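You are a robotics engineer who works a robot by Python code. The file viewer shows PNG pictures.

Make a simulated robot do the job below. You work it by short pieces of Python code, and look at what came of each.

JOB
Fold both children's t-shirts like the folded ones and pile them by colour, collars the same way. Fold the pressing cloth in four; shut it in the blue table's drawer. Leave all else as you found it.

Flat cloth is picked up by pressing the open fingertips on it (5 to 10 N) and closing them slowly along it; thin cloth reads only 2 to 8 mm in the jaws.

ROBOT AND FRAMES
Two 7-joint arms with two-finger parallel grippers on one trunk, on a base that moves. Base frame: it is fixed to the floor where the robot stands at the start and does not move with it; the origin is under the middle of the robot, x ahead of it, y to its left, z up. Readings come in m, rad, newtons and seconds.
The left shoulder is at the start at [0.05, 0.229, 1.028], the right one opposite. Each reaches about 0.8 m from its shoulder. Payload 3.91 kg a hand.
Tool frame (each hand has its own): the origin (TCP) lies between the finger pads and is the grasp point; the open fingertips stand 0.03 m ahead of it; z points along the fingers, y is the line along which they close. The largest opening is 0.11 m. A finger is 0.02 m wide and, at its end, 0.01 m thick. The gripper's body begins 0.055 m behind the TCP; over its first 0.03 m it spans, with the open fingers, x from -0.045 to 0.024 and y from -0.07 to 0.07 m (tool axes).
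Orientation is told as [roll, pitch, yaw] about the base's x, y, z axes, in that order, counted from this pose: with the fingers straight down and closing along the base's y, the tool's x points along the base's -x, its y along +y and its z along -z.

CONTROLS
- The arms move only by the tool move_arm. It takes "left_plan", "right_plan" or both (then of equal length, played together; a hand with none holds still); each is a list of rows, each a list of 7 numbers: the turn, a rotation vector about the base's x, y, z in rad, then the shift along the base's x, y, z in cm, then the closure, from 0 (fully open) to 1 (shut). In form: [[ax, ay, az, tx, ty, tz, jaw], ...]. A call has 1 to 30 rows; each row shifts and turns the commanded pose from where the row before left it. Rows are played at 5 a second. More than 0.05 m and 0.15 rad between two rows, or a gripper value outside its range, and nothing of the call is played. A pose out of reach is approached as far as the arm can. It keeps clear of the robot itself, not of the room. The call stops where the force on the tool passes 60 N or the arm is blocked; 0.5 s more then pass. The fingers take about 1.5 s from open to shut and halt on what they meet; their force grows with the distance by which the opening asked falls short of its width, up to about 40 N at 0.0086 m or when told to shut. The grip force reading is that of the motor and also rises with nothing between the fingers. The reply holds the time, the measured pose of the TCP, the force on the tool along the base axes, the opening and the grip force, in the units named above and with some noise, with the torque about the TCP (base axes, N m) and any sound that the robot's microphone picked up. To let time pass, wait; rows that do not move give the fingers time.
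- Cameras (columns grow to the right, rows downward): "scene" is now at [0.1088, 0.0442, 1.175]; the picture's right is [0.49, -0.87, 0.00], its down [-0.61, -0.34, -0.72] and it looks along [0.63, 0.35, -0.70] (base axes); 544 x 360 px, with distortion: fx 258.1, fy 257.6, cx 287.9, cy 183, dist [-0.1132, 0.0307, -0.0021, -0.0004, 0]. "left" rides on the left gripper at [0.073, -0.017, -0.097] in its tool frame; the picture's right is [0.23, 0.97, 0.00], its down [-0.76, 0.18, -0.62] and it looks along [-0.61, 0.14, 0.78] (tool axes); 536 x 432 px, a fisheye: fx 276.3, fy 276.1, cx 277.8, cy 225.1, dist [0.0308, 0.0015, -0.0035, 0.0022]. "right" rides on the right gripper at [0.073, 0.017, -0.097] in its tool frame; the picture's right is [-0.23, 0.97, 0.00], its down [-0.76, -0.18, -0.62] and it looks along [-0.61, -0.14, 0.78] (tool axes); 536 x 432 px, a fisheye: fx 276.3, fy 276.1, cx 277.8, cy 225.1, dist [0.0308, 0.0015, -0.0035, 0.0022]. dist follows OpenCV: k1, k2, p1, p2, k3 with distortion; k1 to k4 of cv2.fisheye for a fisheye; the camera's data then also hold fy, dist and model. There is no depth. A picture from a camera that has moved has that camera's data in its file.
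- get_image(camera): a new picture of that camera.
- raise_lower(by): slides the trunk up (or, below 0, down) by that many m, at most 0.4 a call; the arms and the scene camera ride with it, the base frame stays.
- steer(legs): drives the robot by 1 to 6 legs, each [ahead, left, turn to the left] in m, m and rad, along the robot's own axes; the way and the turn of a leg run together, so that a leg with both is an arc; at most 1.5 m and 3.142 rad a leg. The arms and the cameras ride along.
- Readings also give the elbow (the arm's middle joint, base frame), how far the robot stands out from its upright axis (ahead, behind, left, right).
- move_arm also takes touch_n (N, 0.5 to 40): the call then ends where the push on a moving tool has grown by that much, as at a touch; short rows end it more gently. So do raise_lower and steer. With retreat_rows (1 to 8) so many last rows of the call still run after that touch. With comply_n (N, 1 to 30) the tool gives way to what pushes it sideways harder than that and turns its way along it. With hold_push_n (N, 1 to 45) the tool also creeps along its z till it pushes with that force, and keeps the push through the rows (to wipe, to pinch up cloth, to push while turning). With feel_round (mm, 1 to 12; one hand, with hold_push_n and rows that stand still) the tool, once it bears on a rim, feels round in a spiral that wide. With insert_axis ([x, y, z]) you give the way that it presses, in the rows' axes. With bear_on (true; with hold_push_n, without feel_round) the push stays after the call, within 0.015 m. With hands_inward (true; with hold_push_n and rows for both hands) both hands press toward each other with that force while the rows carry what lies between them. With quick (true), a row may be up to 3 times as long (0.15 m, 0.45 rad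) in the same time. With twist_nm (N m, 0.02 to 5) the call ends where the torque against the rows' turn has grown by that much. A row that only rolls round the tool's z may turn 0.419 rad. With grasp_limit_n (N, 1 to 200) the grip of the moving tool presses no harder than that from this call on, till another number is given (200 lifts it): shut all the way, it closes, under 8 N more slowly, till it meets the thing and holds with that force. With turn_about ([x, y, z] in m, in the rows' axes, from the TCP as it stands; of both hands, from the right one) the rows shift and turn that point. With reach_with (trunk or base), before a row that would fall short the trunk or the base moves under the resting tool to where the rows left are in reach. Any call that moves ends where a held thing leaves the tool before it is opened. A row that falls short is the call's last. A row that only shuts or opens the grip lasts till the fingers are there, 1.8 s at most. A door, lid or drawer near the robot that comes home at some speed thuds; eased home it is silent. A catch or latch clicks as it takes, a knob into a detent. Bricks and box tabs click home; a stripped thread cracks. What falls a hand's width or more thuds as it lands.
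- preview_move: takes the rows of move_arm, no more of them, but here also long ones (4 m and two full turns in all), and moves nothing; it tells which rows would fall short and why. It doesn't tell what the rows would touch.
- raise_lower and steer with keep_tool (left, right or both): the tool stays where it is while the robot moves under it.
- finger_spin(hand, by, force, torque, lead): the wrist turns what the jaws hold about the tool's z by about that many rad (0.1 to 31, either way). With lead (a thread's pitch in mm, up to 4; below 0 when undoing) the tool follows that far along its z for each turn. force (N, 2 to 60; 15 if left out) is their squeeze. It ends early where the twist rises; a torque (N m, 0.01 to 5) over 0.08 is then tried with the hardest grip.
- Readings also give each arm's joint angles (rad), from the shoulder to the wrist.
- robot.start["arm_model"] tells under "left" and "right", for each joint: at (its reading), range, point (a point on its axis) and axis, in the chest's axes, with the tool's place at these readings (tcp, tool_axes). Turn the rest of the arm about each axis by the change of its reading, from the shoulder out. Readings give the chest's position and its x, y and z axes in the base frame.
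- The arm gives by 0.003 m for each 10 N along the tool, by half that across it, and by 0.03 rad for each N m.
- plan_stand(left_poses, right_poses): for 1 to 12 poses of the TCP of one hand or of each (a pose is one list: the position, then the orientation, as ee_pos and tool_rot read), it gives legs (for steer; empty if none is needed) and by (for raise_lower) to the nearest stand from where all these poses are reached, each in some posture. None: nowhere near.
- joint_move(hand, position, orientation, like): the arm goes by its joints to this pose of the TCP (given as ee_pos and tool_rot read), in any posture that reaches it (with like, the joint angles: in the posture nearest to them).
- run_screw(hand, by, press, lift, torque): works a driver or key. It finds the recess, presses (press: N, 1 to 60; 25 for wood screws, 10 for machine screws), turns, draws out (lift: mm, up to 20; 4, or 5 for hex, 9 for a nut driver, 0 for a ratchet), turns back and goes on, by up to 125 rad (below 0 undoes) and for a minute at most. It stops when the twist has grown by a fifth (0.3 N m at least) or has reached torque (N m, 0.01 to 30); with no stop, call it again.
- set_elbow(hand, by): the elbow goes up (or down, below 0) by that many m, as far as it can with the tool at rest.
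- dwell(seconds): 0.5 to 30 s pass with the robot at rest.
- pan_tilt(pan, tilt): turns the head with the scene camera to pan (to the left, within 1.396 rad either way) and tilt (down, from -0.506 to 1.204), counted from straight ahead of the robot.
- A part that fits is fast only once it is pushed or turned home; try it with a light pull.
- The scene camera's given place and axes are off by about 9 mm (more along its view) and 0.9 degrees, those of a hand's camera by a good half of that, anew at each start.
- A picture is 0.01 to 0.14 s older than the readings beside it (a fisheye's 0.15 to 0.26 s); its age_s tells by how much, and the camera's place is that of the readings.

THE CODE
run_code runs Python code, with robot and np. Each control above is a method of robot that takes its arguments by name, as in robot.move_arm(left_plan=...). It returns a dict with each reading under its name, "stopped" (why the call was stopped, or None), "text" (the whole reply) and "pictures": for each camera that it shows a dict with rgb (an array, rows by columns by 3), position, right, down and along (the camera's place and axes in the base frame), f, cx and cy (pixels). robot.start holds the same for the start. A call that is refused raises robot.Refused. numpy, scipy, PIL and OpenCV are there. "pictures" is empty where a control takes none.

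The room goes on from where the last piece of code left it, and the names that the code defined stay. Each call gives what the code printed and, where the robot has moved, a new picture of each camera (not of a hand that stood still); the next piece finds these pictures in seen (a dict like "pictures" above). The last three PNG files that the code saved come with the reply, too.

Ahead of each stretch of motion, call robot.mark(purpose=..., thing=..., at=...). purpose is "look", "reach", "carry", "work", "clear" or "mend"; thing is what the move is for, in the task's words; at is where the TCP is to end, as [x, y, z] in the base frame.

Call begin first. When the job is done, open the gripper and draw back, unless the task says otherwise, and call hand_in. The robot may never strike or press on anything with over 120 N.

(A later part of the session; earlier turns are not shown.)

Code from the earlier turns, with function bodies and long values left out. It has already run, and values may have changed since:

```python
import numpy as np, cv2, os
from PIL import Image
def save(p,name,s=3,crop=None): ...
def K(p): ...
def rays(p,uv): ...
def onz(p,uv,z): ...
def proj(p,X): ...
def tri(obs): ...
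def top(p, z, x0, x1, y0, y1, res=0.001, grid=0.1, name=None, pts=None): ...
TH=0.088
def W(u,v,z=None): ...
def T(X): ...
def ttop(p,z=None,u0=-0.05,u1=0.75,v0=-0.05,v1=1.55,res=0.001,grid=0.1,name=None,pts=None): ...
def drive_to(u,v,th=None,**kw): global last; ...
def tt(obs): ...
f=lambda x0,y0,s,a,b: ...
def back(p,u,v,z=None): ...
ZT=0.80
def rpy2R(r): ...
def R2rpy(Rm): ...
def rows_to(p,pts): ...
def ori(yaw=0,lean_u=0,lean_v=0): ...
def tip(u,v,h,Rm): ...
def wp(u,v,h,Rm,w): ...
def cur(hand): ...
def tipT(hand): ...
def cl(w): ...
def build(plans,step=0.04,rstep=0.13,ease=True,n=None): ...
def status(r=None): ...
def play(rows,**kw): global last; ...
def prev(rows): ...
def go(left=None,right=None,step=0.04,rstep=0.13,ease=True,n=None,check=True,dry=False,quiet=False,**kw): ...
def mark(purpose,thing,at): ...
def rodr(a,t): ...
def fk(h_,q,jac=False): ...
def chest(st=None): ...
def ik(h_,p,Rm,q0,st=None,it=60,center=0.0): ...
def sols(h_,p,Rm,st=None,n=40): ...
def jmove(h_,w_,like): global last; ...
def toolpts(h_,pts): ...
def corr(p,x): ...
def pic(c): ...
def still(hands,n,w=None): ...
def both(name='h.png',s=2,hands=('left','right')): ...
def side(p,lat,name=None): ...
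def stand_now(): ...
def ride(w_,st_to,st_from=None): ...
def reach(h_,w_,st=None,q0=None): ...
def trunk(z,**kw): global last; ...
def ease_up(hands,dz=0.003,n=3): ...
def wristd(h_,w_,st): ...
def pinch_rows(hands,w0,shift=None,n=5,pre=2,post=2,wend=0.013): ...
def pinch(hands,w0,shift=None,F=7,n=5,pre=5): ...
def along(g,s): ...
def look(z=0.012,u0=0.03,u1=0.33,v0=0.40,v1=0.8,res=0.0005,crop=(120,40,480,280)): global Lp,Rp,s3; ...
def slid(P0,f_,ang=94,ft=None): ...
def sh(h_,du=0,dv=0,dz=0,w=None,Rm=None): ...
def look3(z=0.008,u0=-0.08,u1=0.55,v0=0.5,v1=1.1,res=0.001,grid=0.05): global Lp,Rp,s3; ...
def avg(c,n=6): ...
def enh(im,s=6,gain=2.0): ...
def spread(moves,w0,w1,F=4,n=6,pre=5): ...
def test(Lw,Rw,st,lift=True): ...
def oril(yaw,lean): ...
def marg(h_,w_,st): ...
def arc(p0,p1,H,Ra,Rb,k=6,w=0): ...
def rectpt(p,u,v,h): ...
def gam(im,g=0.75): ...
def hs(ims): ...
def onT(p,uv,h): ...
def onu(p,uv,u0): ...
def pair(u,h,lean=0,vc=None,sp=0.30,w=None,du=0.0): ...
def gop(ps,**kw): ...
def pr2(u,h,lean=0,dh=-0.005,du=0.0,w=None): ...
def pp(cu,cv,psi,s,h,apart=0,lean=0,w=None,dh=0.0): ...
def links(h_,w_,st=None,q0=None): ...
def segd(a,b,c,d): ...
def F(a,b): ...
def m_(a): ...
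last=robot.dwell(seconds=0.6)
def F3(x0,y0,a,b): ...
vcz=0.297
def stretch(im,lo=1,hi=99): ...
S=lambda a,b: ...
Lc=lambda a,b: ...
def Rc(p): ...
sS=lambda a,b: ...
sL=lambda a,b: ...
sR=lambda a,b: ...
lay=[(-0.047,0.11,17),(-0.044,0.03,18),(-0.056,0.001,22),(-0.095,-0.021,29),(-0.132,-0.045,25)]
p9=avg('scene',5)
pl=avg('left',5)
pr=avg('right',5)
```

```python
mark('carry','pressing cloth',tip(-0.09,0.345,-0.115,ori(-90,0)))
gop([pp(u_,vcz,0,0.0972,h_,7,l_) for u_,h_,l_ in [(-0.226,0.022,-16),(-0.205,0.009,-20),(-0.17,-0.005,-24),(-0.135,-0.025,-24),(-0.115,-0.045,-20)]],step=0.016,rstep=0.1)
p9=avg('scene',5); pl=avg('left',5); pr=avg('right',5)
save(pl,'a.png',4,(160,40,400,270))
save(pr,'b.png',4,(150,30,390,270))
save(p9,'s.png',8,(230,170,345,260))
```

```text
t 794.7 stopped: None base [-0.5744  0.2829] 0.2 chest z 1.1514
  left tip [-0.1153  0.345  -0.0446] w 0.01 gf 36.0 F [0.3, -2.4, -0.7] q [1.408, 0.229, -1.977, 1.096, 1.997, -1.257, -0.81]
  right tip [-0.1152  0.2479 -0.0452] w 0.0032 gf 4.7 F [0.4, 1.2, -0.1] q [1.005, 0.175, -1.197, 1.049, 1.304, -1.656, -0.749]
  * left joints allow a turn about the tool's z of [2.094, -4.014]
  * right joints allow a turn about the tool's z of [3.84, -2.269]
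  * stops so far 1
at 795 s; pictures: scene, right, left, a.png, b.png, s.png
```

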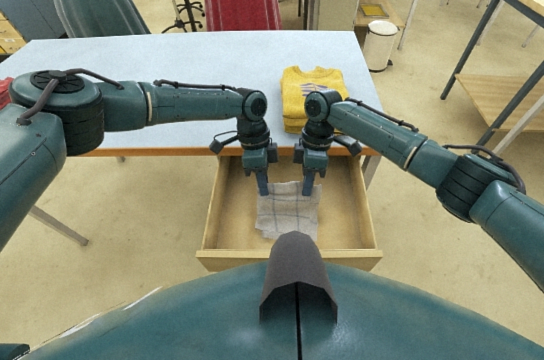

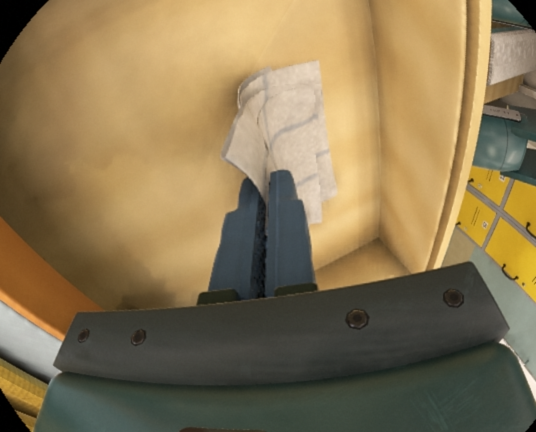

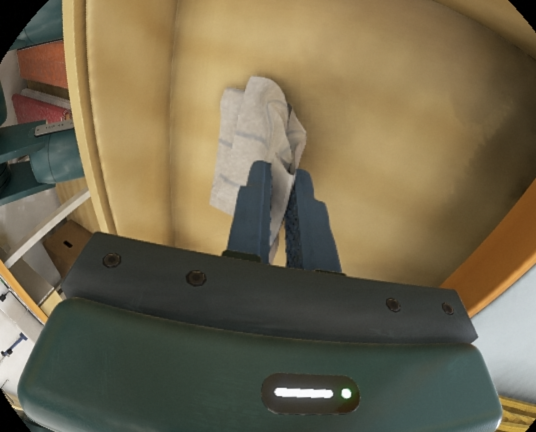

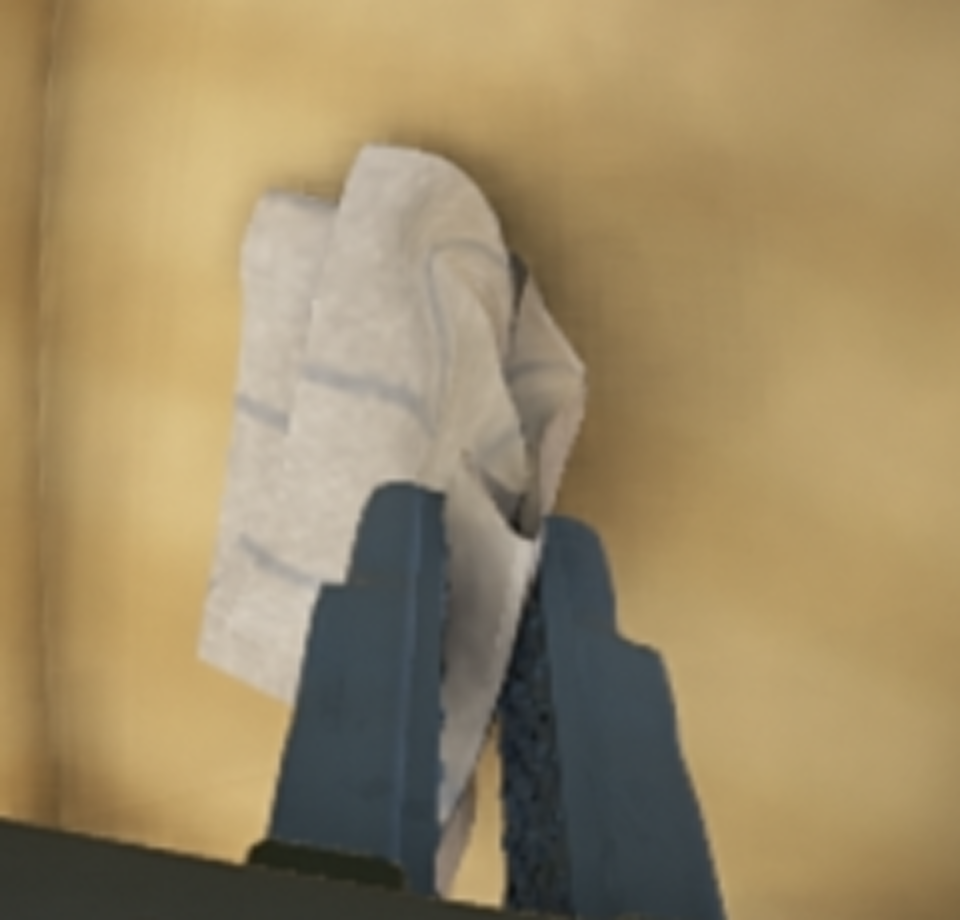

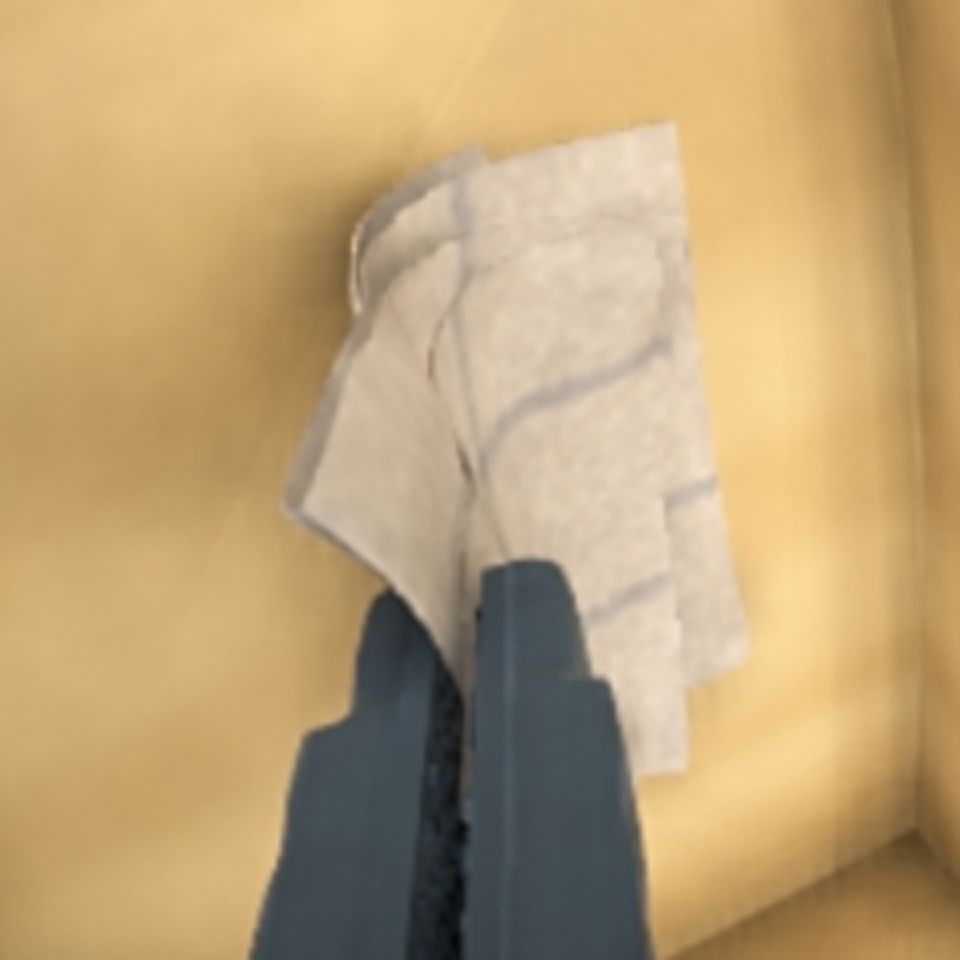

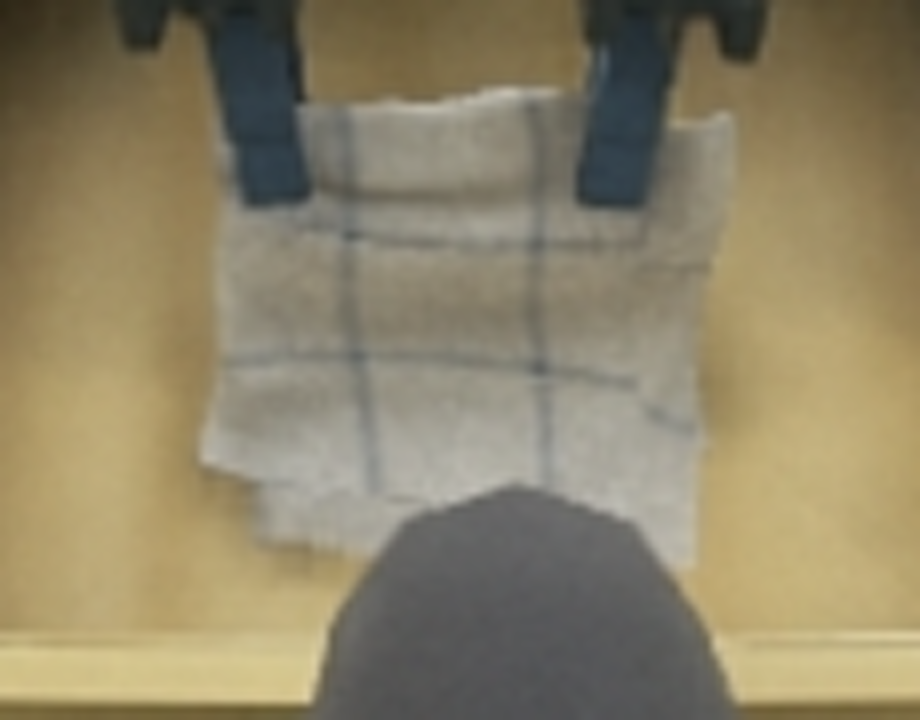

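```python
pr=avg('right',14); pl=avg('left',10)
save(stretch(pr['rgb'][52:172,215:335],0.2,99.8),'b.png',8)
save(stretch(pl['rgb'][66:186,205:325],0.2,99.8),'a.png',8)
print('floor?',tt([(pr,(319,60.5)),(p9,(230+696/8,170+568/8))]),tt([(pl,(209.5,204.5)),(pr,(319,60.5))]),tt([(pl,(225,88.5)),(pr,(337,194))]))
ttop(pr,0.671,-0.28,-0.08,0.18,0.40,0.0003,0.02,'t.png')
```

```text
floor? (array([-0.2025,  0.2137,  0.6603]), array([0.004, 0.004])) (array([-0.1992,  0.2154,  0.6697]), array([0.0026, 0.0026])) (array([-0.1974,  0.352 ,  0.6701]), array([0.0019, 0.0019]))
at 795 s; pictures: b.png, a.png, t.png
```

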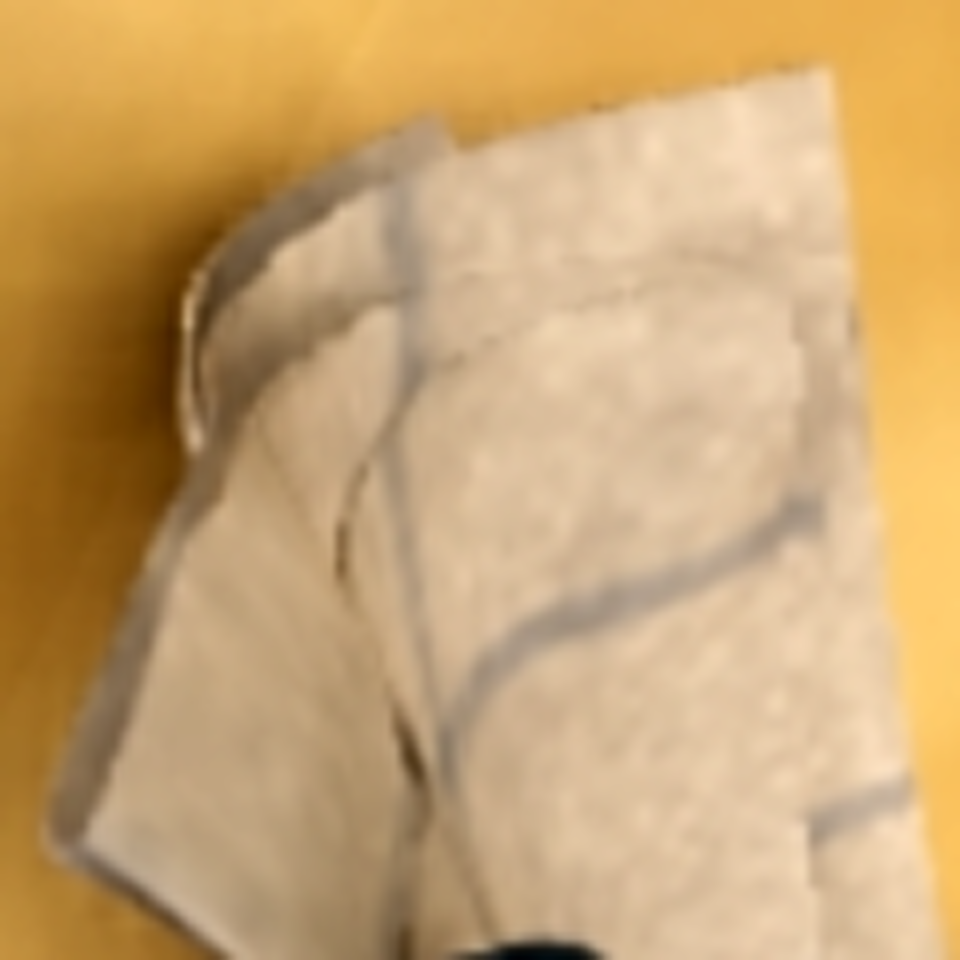

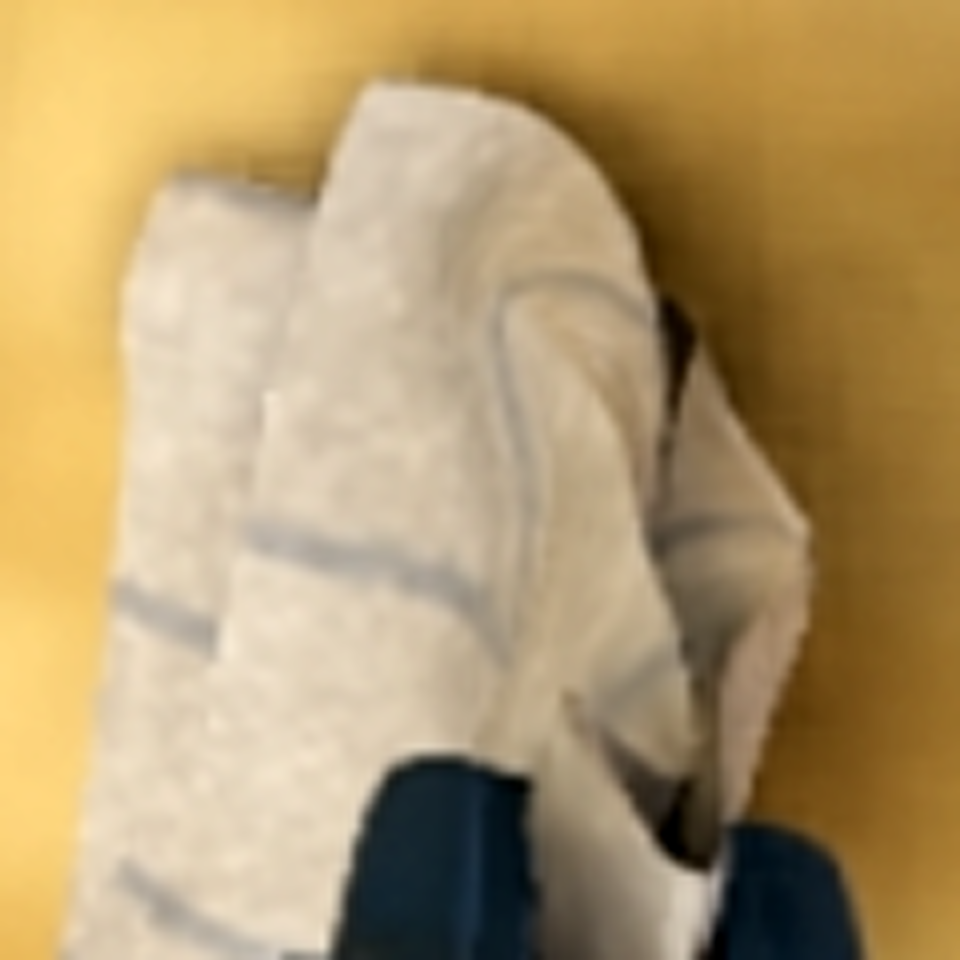

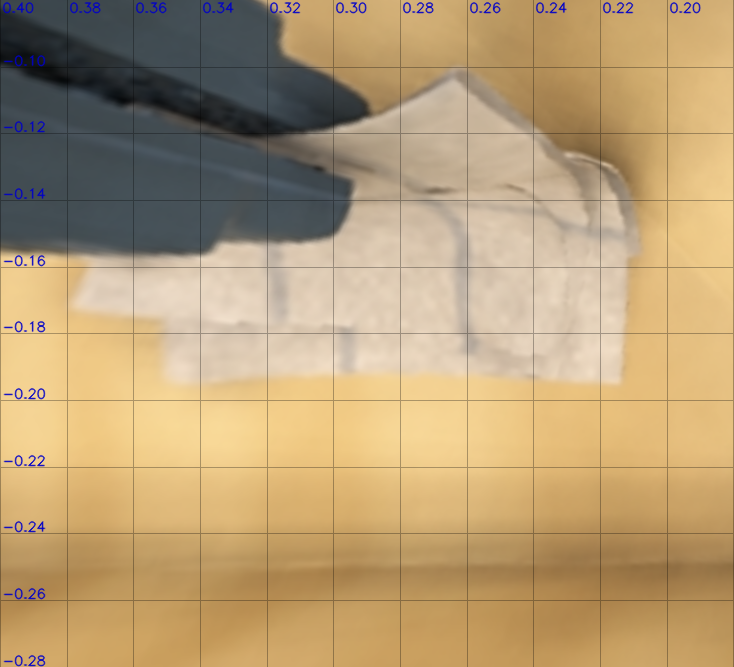

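```python
ims=[robot.get_image(camera='right')['pictures']['right']['rgb'].astype(np.float32) for i in range(24)]
im=np.mean(ims,0)
c_=im[52:122,228:298]
ratio=c_[...,2]/(c_[...,0]+1)
r_=np.clip((ratio-0.62)/(0.95-0.62),0,1)*255
a_=cv2.resize(stretch(c_,0.2,99.8),None,fx=11,fy=11,interpolation=cv2.INTER_LANCZOS4)
b_=cv2.resize(cv2.applyColorMap(r_.astype(np.uint8),cv2.COLORMAP_TURBO)[...,::-1],None,fx=11,fy=11,interpolation=cv2.INTER_CUBIC)
Image.fromarray(np.hstack([a_,b_])).save('b.png')
```

```text
at 795 s; pictures: b.png
```

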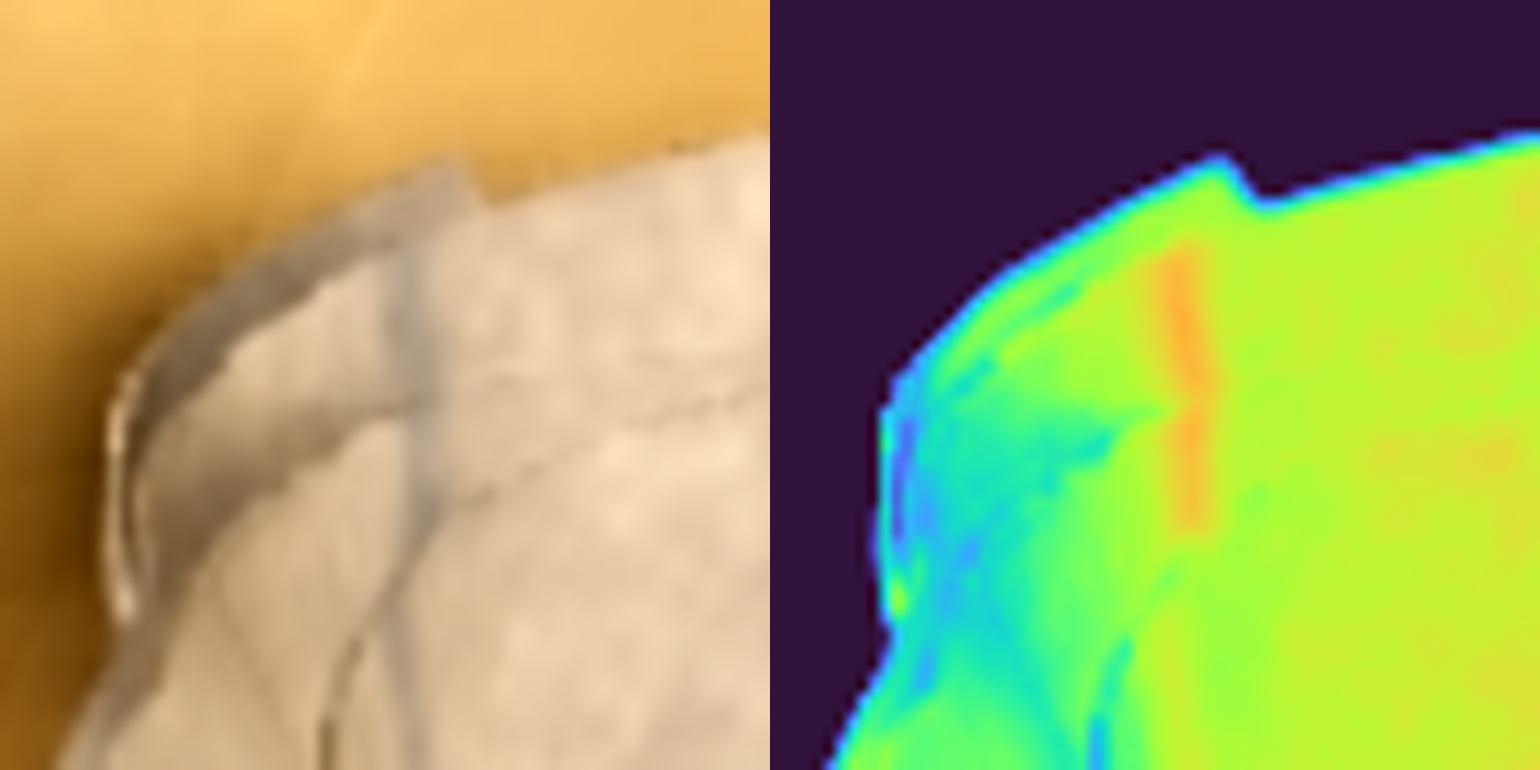

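```python
mark('carry','pressing cloth',tip(-0.074,0.345,-0.088,ori(-90,8)))
gop([pp(u_,vcz,0,0.0972,h_,7,l_) for u_,h_,l_ in [(-0.10,-0.056,-9),(-0.085,-0.072,1),(-0.075,-0.088,8)]],step=0.012,rstep=0.08,touch_n=8)
p9=avg('scene',5); pl=avg('left',5); pr=avg('right',5)
save(pl,'a.png',4,(130,40,400,270))
save(pr,'b.png',4,(150,30,420,270))
save(p9,'s.png',6,(220,140,360,260))
```

```text
t 797.8 stopped: None base [-0.5744  0.2829] 0.2 chest z 1.1524
  left tip [-0.0754  0.3451 -0.088 ] w 0.01 gf 36.3 F [0.1, -2.5, -1.2] q [1.457, 0.269, -2.169, 1.365, 1.489, -0.77, -0.389]
  right tip [-0.0758  0.2478 -0.0876] w 0.0032 gf 5.3 F [0.2, 1.3, 0.0] q [0.92, 0.305, -1.318, 1.335, 0.916, -1.278, -0.578]
  * left joints allow a turn about the tool's z of [2.618, -3.491]
  * right joints allow a turn about the tool's z of [4.189, -2.618]
  * stops so far 1
at 798 s; pictures: scene, right, left, a.png, b.png, s.png
```

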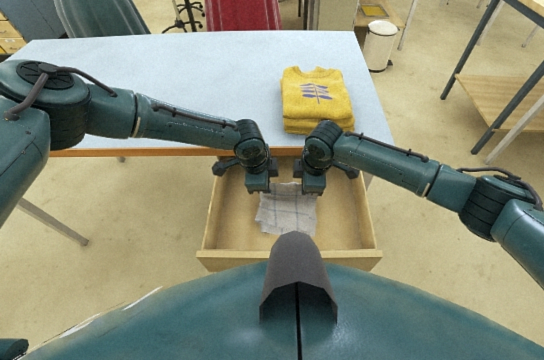

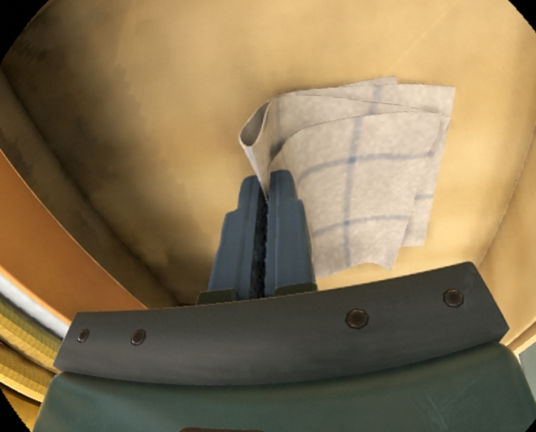

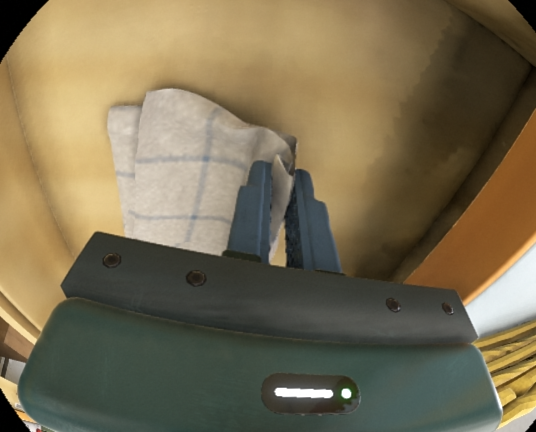

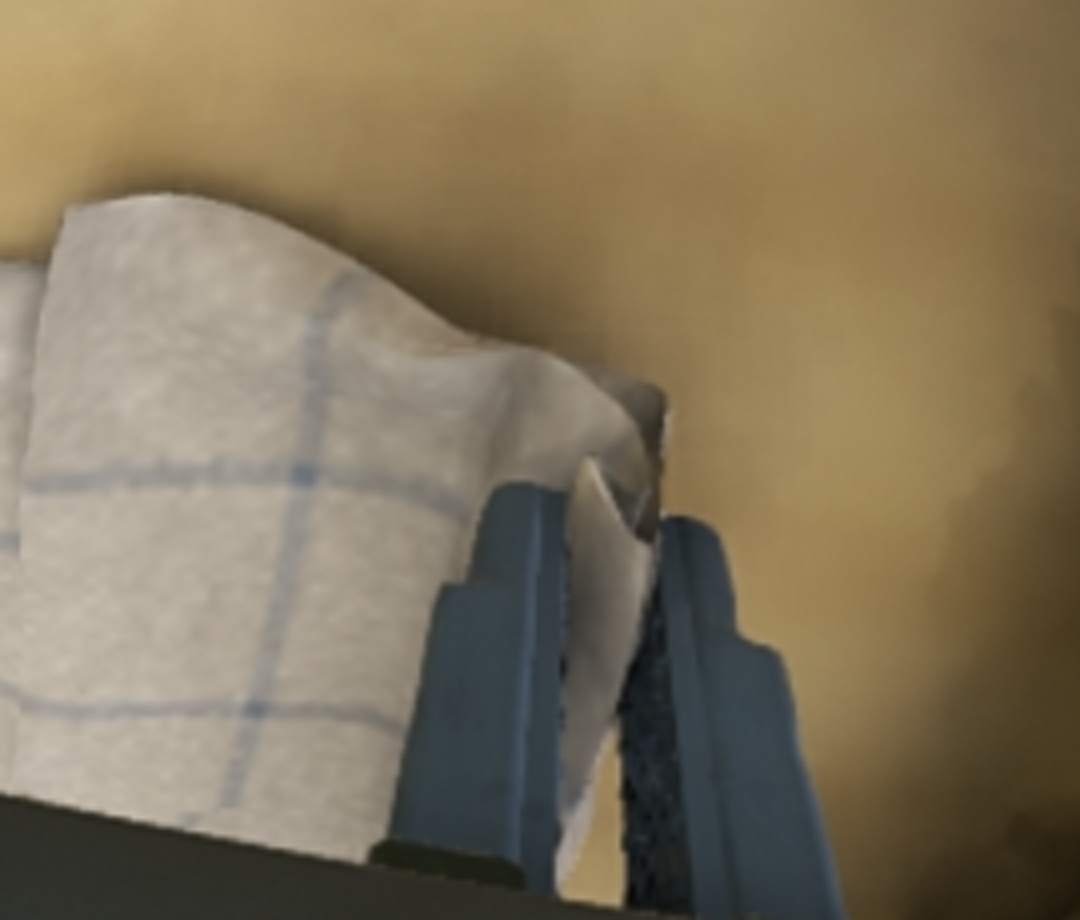

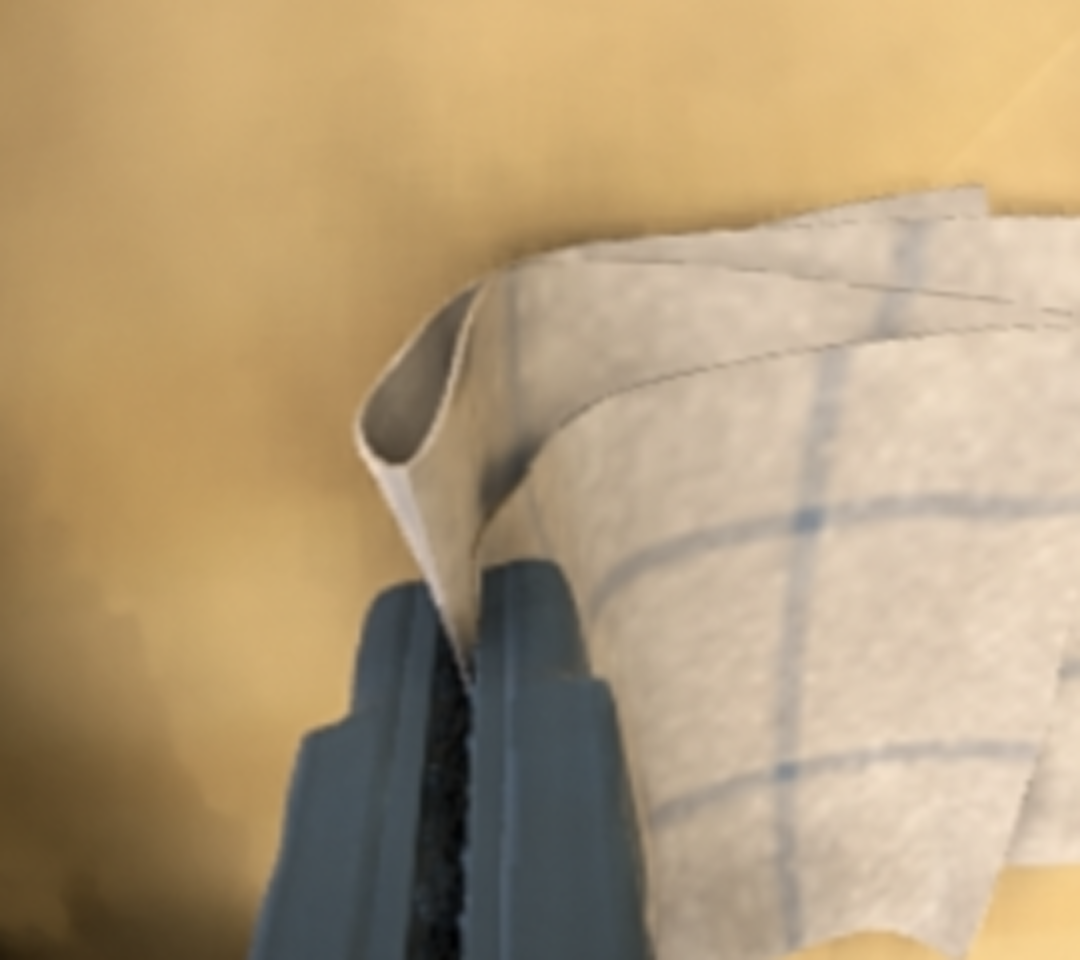

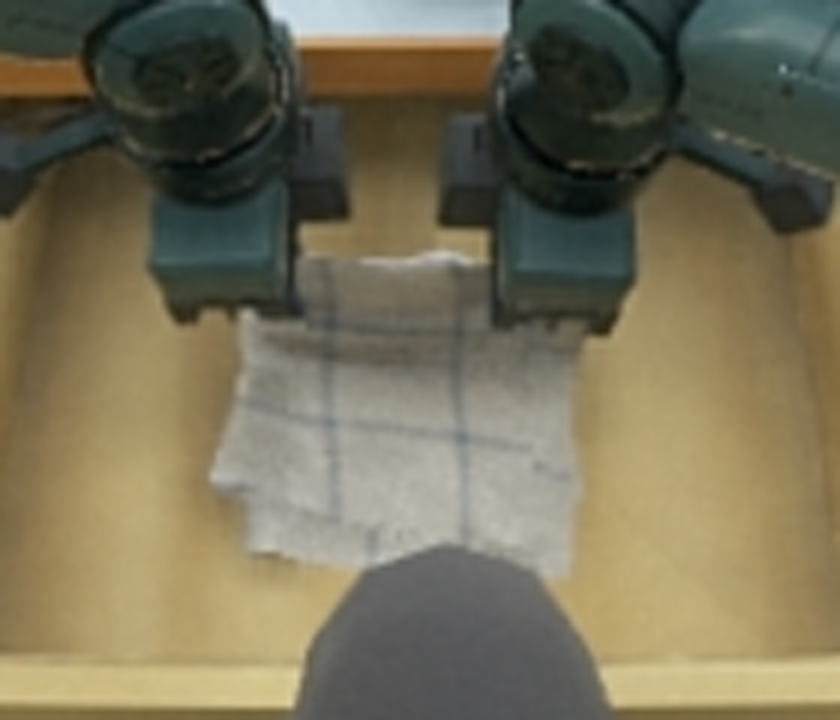

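```python
mark('clear','pressing cloth',tip(-0.074,0.345,-0.07,ori(-90,8)))
gop([pp(-0.074,vcz,0,0.098,-0.088,7,8,0.03),pp(-0.074,vcz,0,0.098,-0.08,7,8,0.072)],n=7)
p9=avg('scene',5); pl=avg('left',5); pr=avg('right',5)
save(pl,'a.png',4,(100,40,400,270))
save(pr,'b.png',4,(170,50,470,280))
save(p9,'s.png',6,(220,140,360,260))
```

```text
t 799.8 stopped: None base [-0.5744  0.2829] 0.2 chest z 1.1524
  left tip [-0.0735  0.3467 -0.0807] w 0.0724 gf 0.1 F [-0.2, -1.0, -1.4] q [1.473, 0.283, -2.168, 1.391, 1.471, -0.768, -0.382]
  right tip [-0.0742  0.248  -0.0805] w 0.0718 gf 0.0 F [0.3, -0.2, 0.0] q [0.93, 0.305, -1.316, 1.349, 0.913, -1.297, -0.569]
  * left joints allow a turn about the tool's z of [2.618, -3.491]
  * right joints allow a turn about the tool's z of [4.189, -2.618]
  * stops so far 1
at 800 s; pictures: scene, right, left, a.png, b.png, s.png
```

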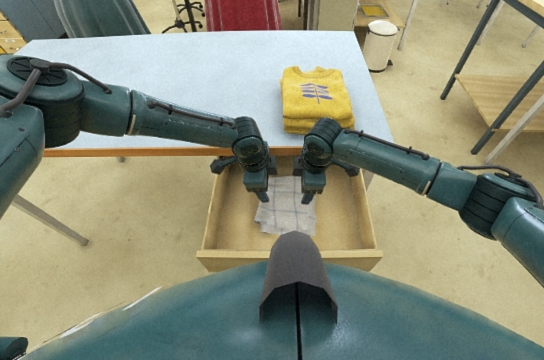

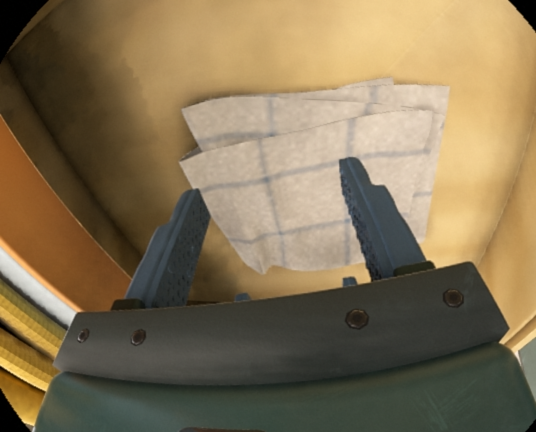

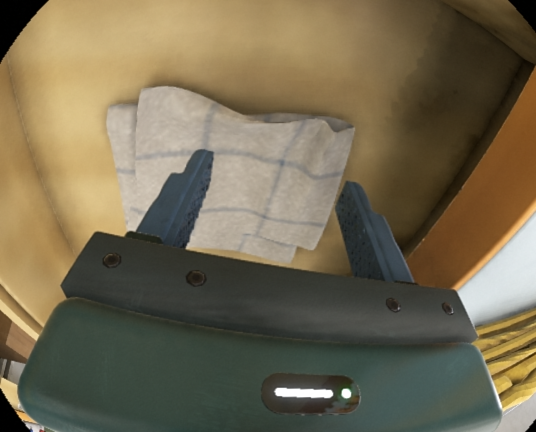

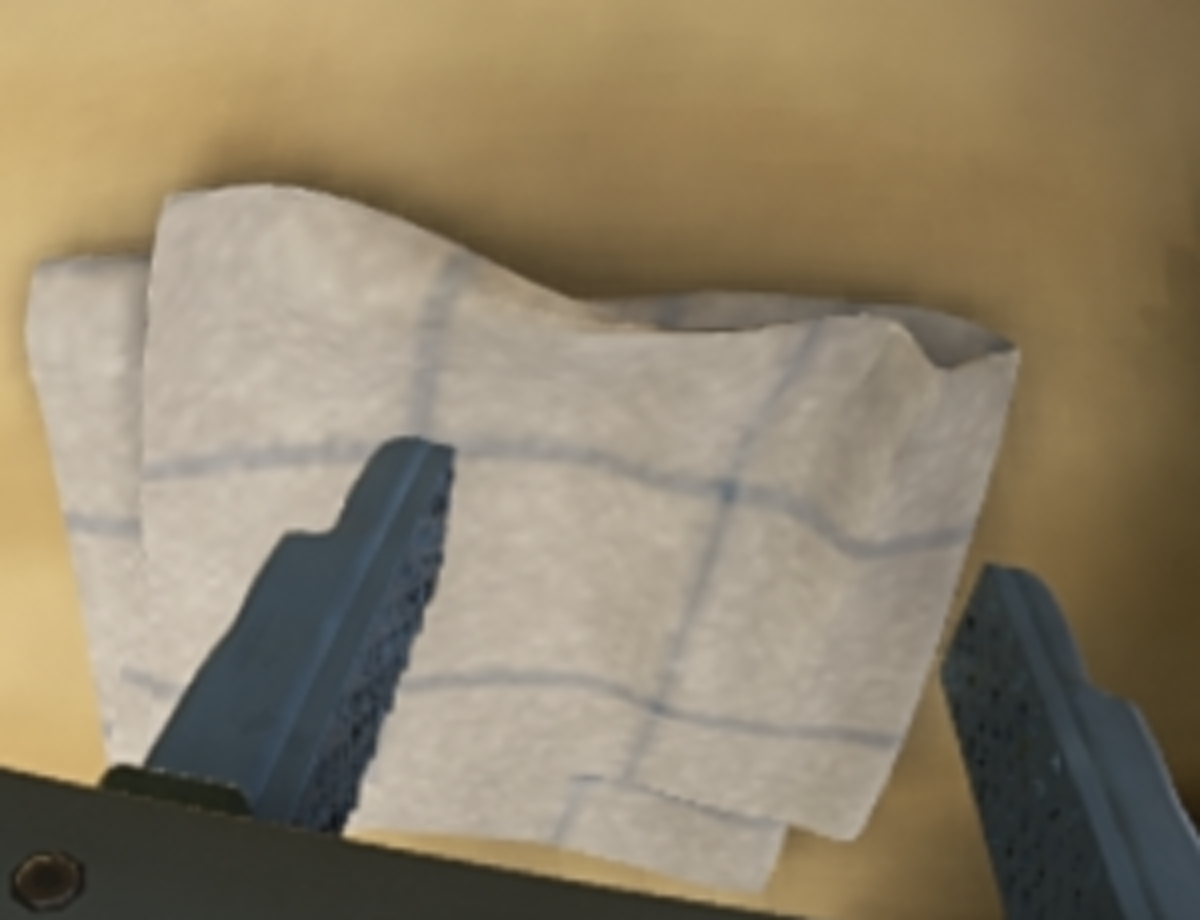

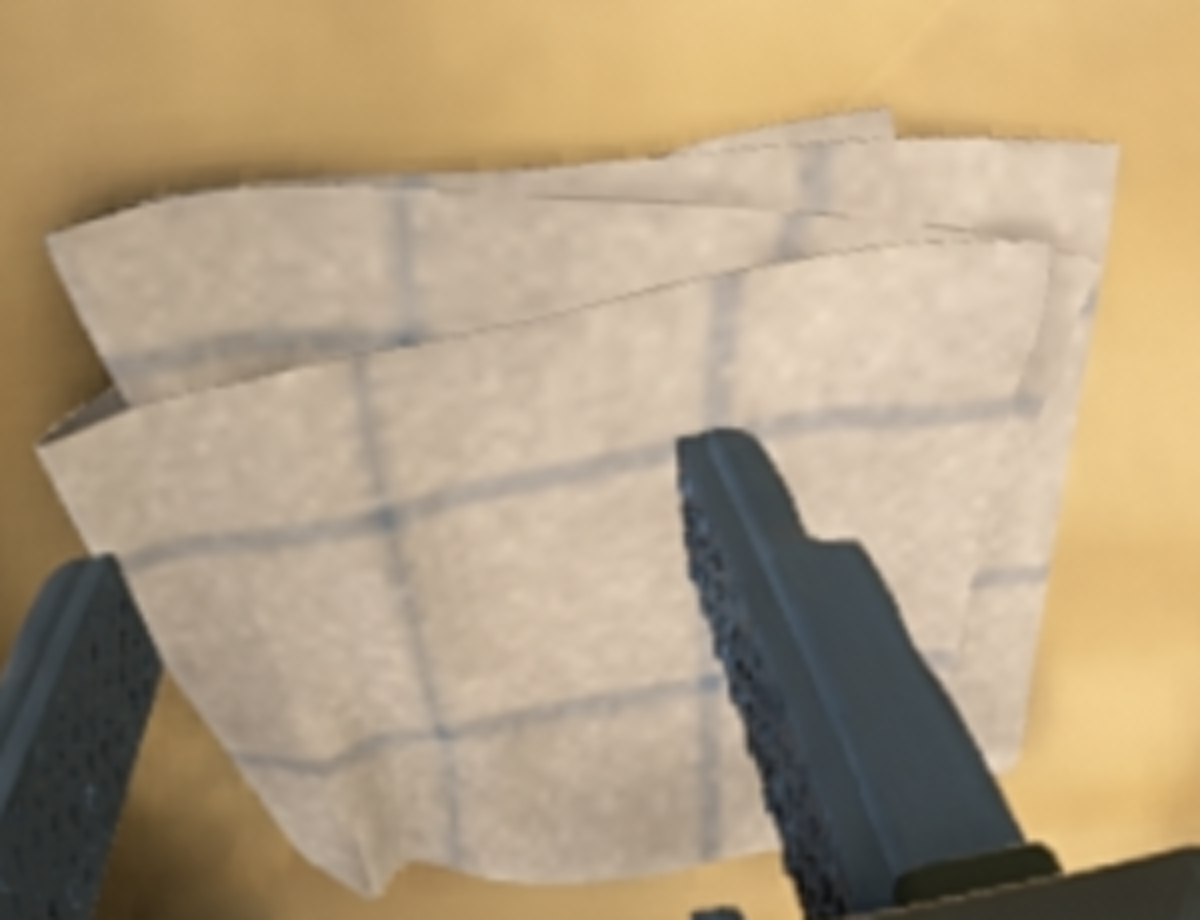

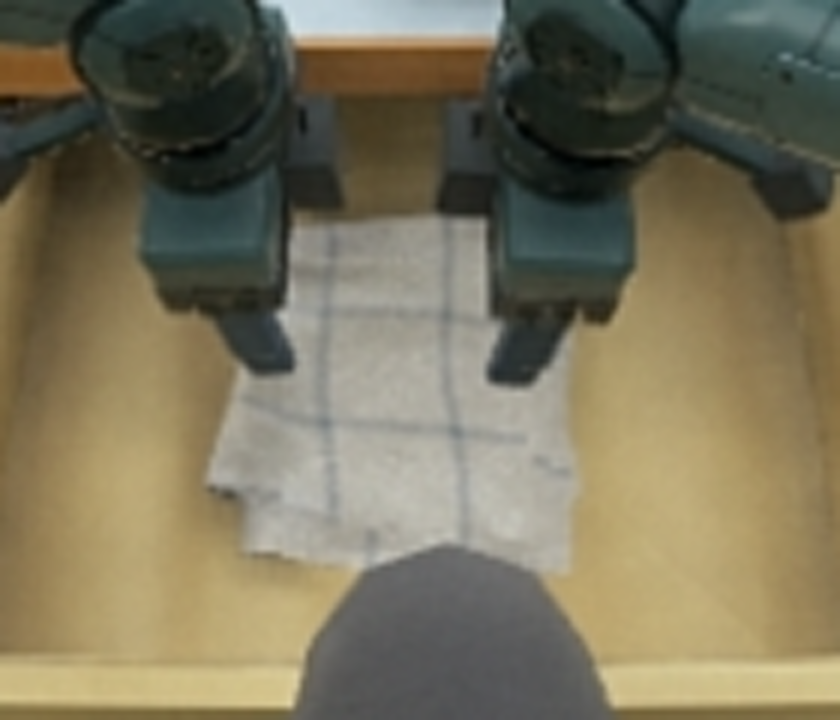

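```python
ttop(pr,0.671,-0.24,0.02,0.17,0.42,0.0004,0.02,'b.png')
ttop(pl,0.674,-0.24,0.02,0.17,0.42,0.0004,0.02,'a.png')
R4=lambda a,b:(170+a/4-0.375,50+b/4-0.375); L4=lambda a,b:(100+a/4-0.375,40+b/4-0.375)
print('corners',onT(pr,[R4(890,110),R4(1118,145),R4(1103,262),R4(1050,243)],0.669-ZT).tolist())
print('A inner right',tt([(pr,R4(47,238)),(pl,L4(765,890))]),'A outer right',tt([(pr,R4(37,447)),(pl,L4(853,838))]))
print('A left hump',tt([(pr,R4(372,895)),(pl,L4(870,315))]))
print('upper B end',tt([(pl,L4(168,196)),(p9,(220+210/6-0.42,140+484/6-0.42))]))
print('lower B end',tt([(pl,L4(35,268)),(pr,R4(1020,765))]))
```

```text
corners [[-0.1464, 0.2139], [-0.1819, 0.2203], [-0.1811, 0.2397], [-0.1718, 0.2362]]
A inner right (array([-0.0204,  0.2101,  0.6745]), array([0.001, 0.001])) A outer right (array([-0.0076,  0.2426,  0.6824]), array([0.0019, 0.0019]))
A left hump (array([-0.0404,  0.3702,  0.6845]), array([0.009, 0.009]))
upper B end (array([-0.1555,  0.3742,  0.6794]), array([0.0016, 0.0016]))
lower B end (array([-0.1825,  0.3589,  0.6698]), array([0.0003, 0.0003]))
at 800 s; pictures: b.png, a.png
```

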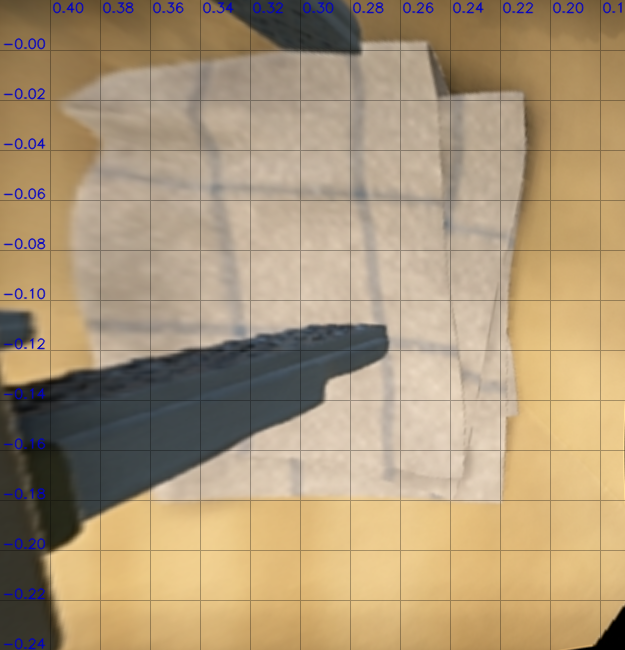

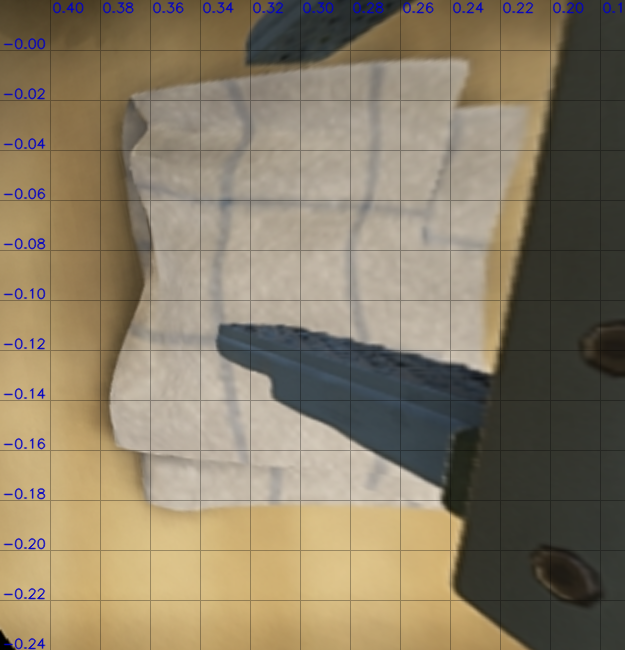

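```python
st1=(-0.662,0.555,0,1.152)
Rpre=wp(-0.325,0.28,0.02,ori(90,55),0.04); Lpre=wp(-0.25,0.76,0.07,ori(-90,35),0.07)
a,b=pp(-0.088,vcz,0,0.105,-0.02,6,10,0.07)
a2,b2=pp(-0.13,0.27,0,0.24,0.045,2,25,0.06)
Lw=[a,a2,ride(Lpre,st1)]; Rw=[b,b2,ride(Rpre,st1)]
print(T(Lw[-1][0]),T(Rw[-1][0]))
print(go(left=Lw,right=Rw,dry=True))
qa,qb=last['left_joint angles'],last['right_joint angles']
for x_,y_ in zip(Lw,Rw):
    A,qa,ea=links('left',x_,None,qa); B,qb,eb=links('right',y_,None,qb)
    print(np.round(qa,2),np.round(qb,2),round(ea,4),round(eb,4),'R elbow',np.round(B[1],2),'wrist',np.round(B[2],2))
```

```text
[-0.1802  0.4891  0.895 ] [-0.2611  0.0088  0.8376]
11 every row is in reach
every row is in reach
[ 1.38  0.45 -1.81  1.6   1.24 -1.1  -0.32] [ 1.05  0.39 -1.37  1.57  0.97 -1.39 -0.43] 0.0 0.0 R elbow [-0.27 -0.04  1.01] wrist [-0.13  0.22  1.  ]
[ 1.39  0.66 -1.75  2.08  0.86 -1.33 -0.03] [ 1.12  0.76 -1.45  2.12  0.77 -1.44 -0.21] 0.0 0.0 R elbow [-0.31 -0.15  1.05] wrist [-0.22  0.14  1.04]
[ 1.25  1.06 -1.67  2.39  0.58 -1.34 -0.1 ] [ 0.49  1.39 -1.58  2.48 -0.53 -1.14  0.24] 0.0001 0.0001 R elbow [-0.49 -0.25  1.09] wrist [-0.42  0.01  0.95]
at 800 s; pictures: scene
```

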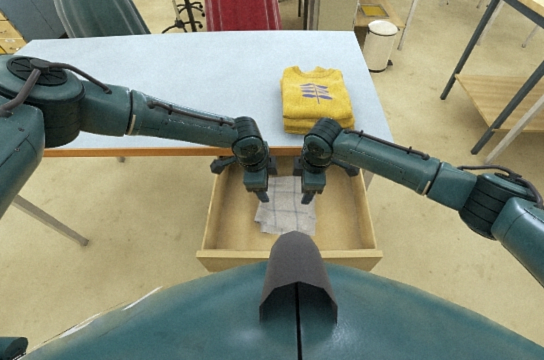

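```python
Rpre=wp(-0.312,0.275,0.02,ori(90,56),0.04)
Rw=[b,b2,ride(Rpre,st1)]
mark('clear','pressing cloth',Rw[-1][0])
go(left=Lw,right=Rw,step=0.035,quiet=True); print(last['stopped'])
pin=avg('scene',6)
mark('reach','drawer',W(-0.335,0.28,0.70))
drive_to(st1[0],st1[1],TH); status()
p10=avg('scene',6); pr=avg('right',4)
save(pin,'s.png',4,(180,50,410,280))
save(p10,'t.png',4,(280,110,520,290))
```

```text
None
[-0.08722997614467021, 0.2722580492599169, -0.0030000000000000027] None [-0.6654  0.5574  0.    ] 0.076
t 806.0 stopped: None base [-0.6654  0.5574] -0.7 chest z 1.1524
  left tip [-0.2486  0.7557  0.0709] w 0.07 gf 0.0 F [-0.1, -0.9, -1.6] q [1.726, 0.977, -2.182, 2.395, 0.604, -1.182, 0.134]
  right tip [-0.3145  0.2715  0.0198] w 0.0389 gf 0.0 F [-0.3, 0.4, -0.1] q [0.483, 1.393, -1.536, 2.443, -0.518, -1.107, 0.244]
  * stops so far 1
at 806 s; pictures: scene, right, left, s.png, t.png
```

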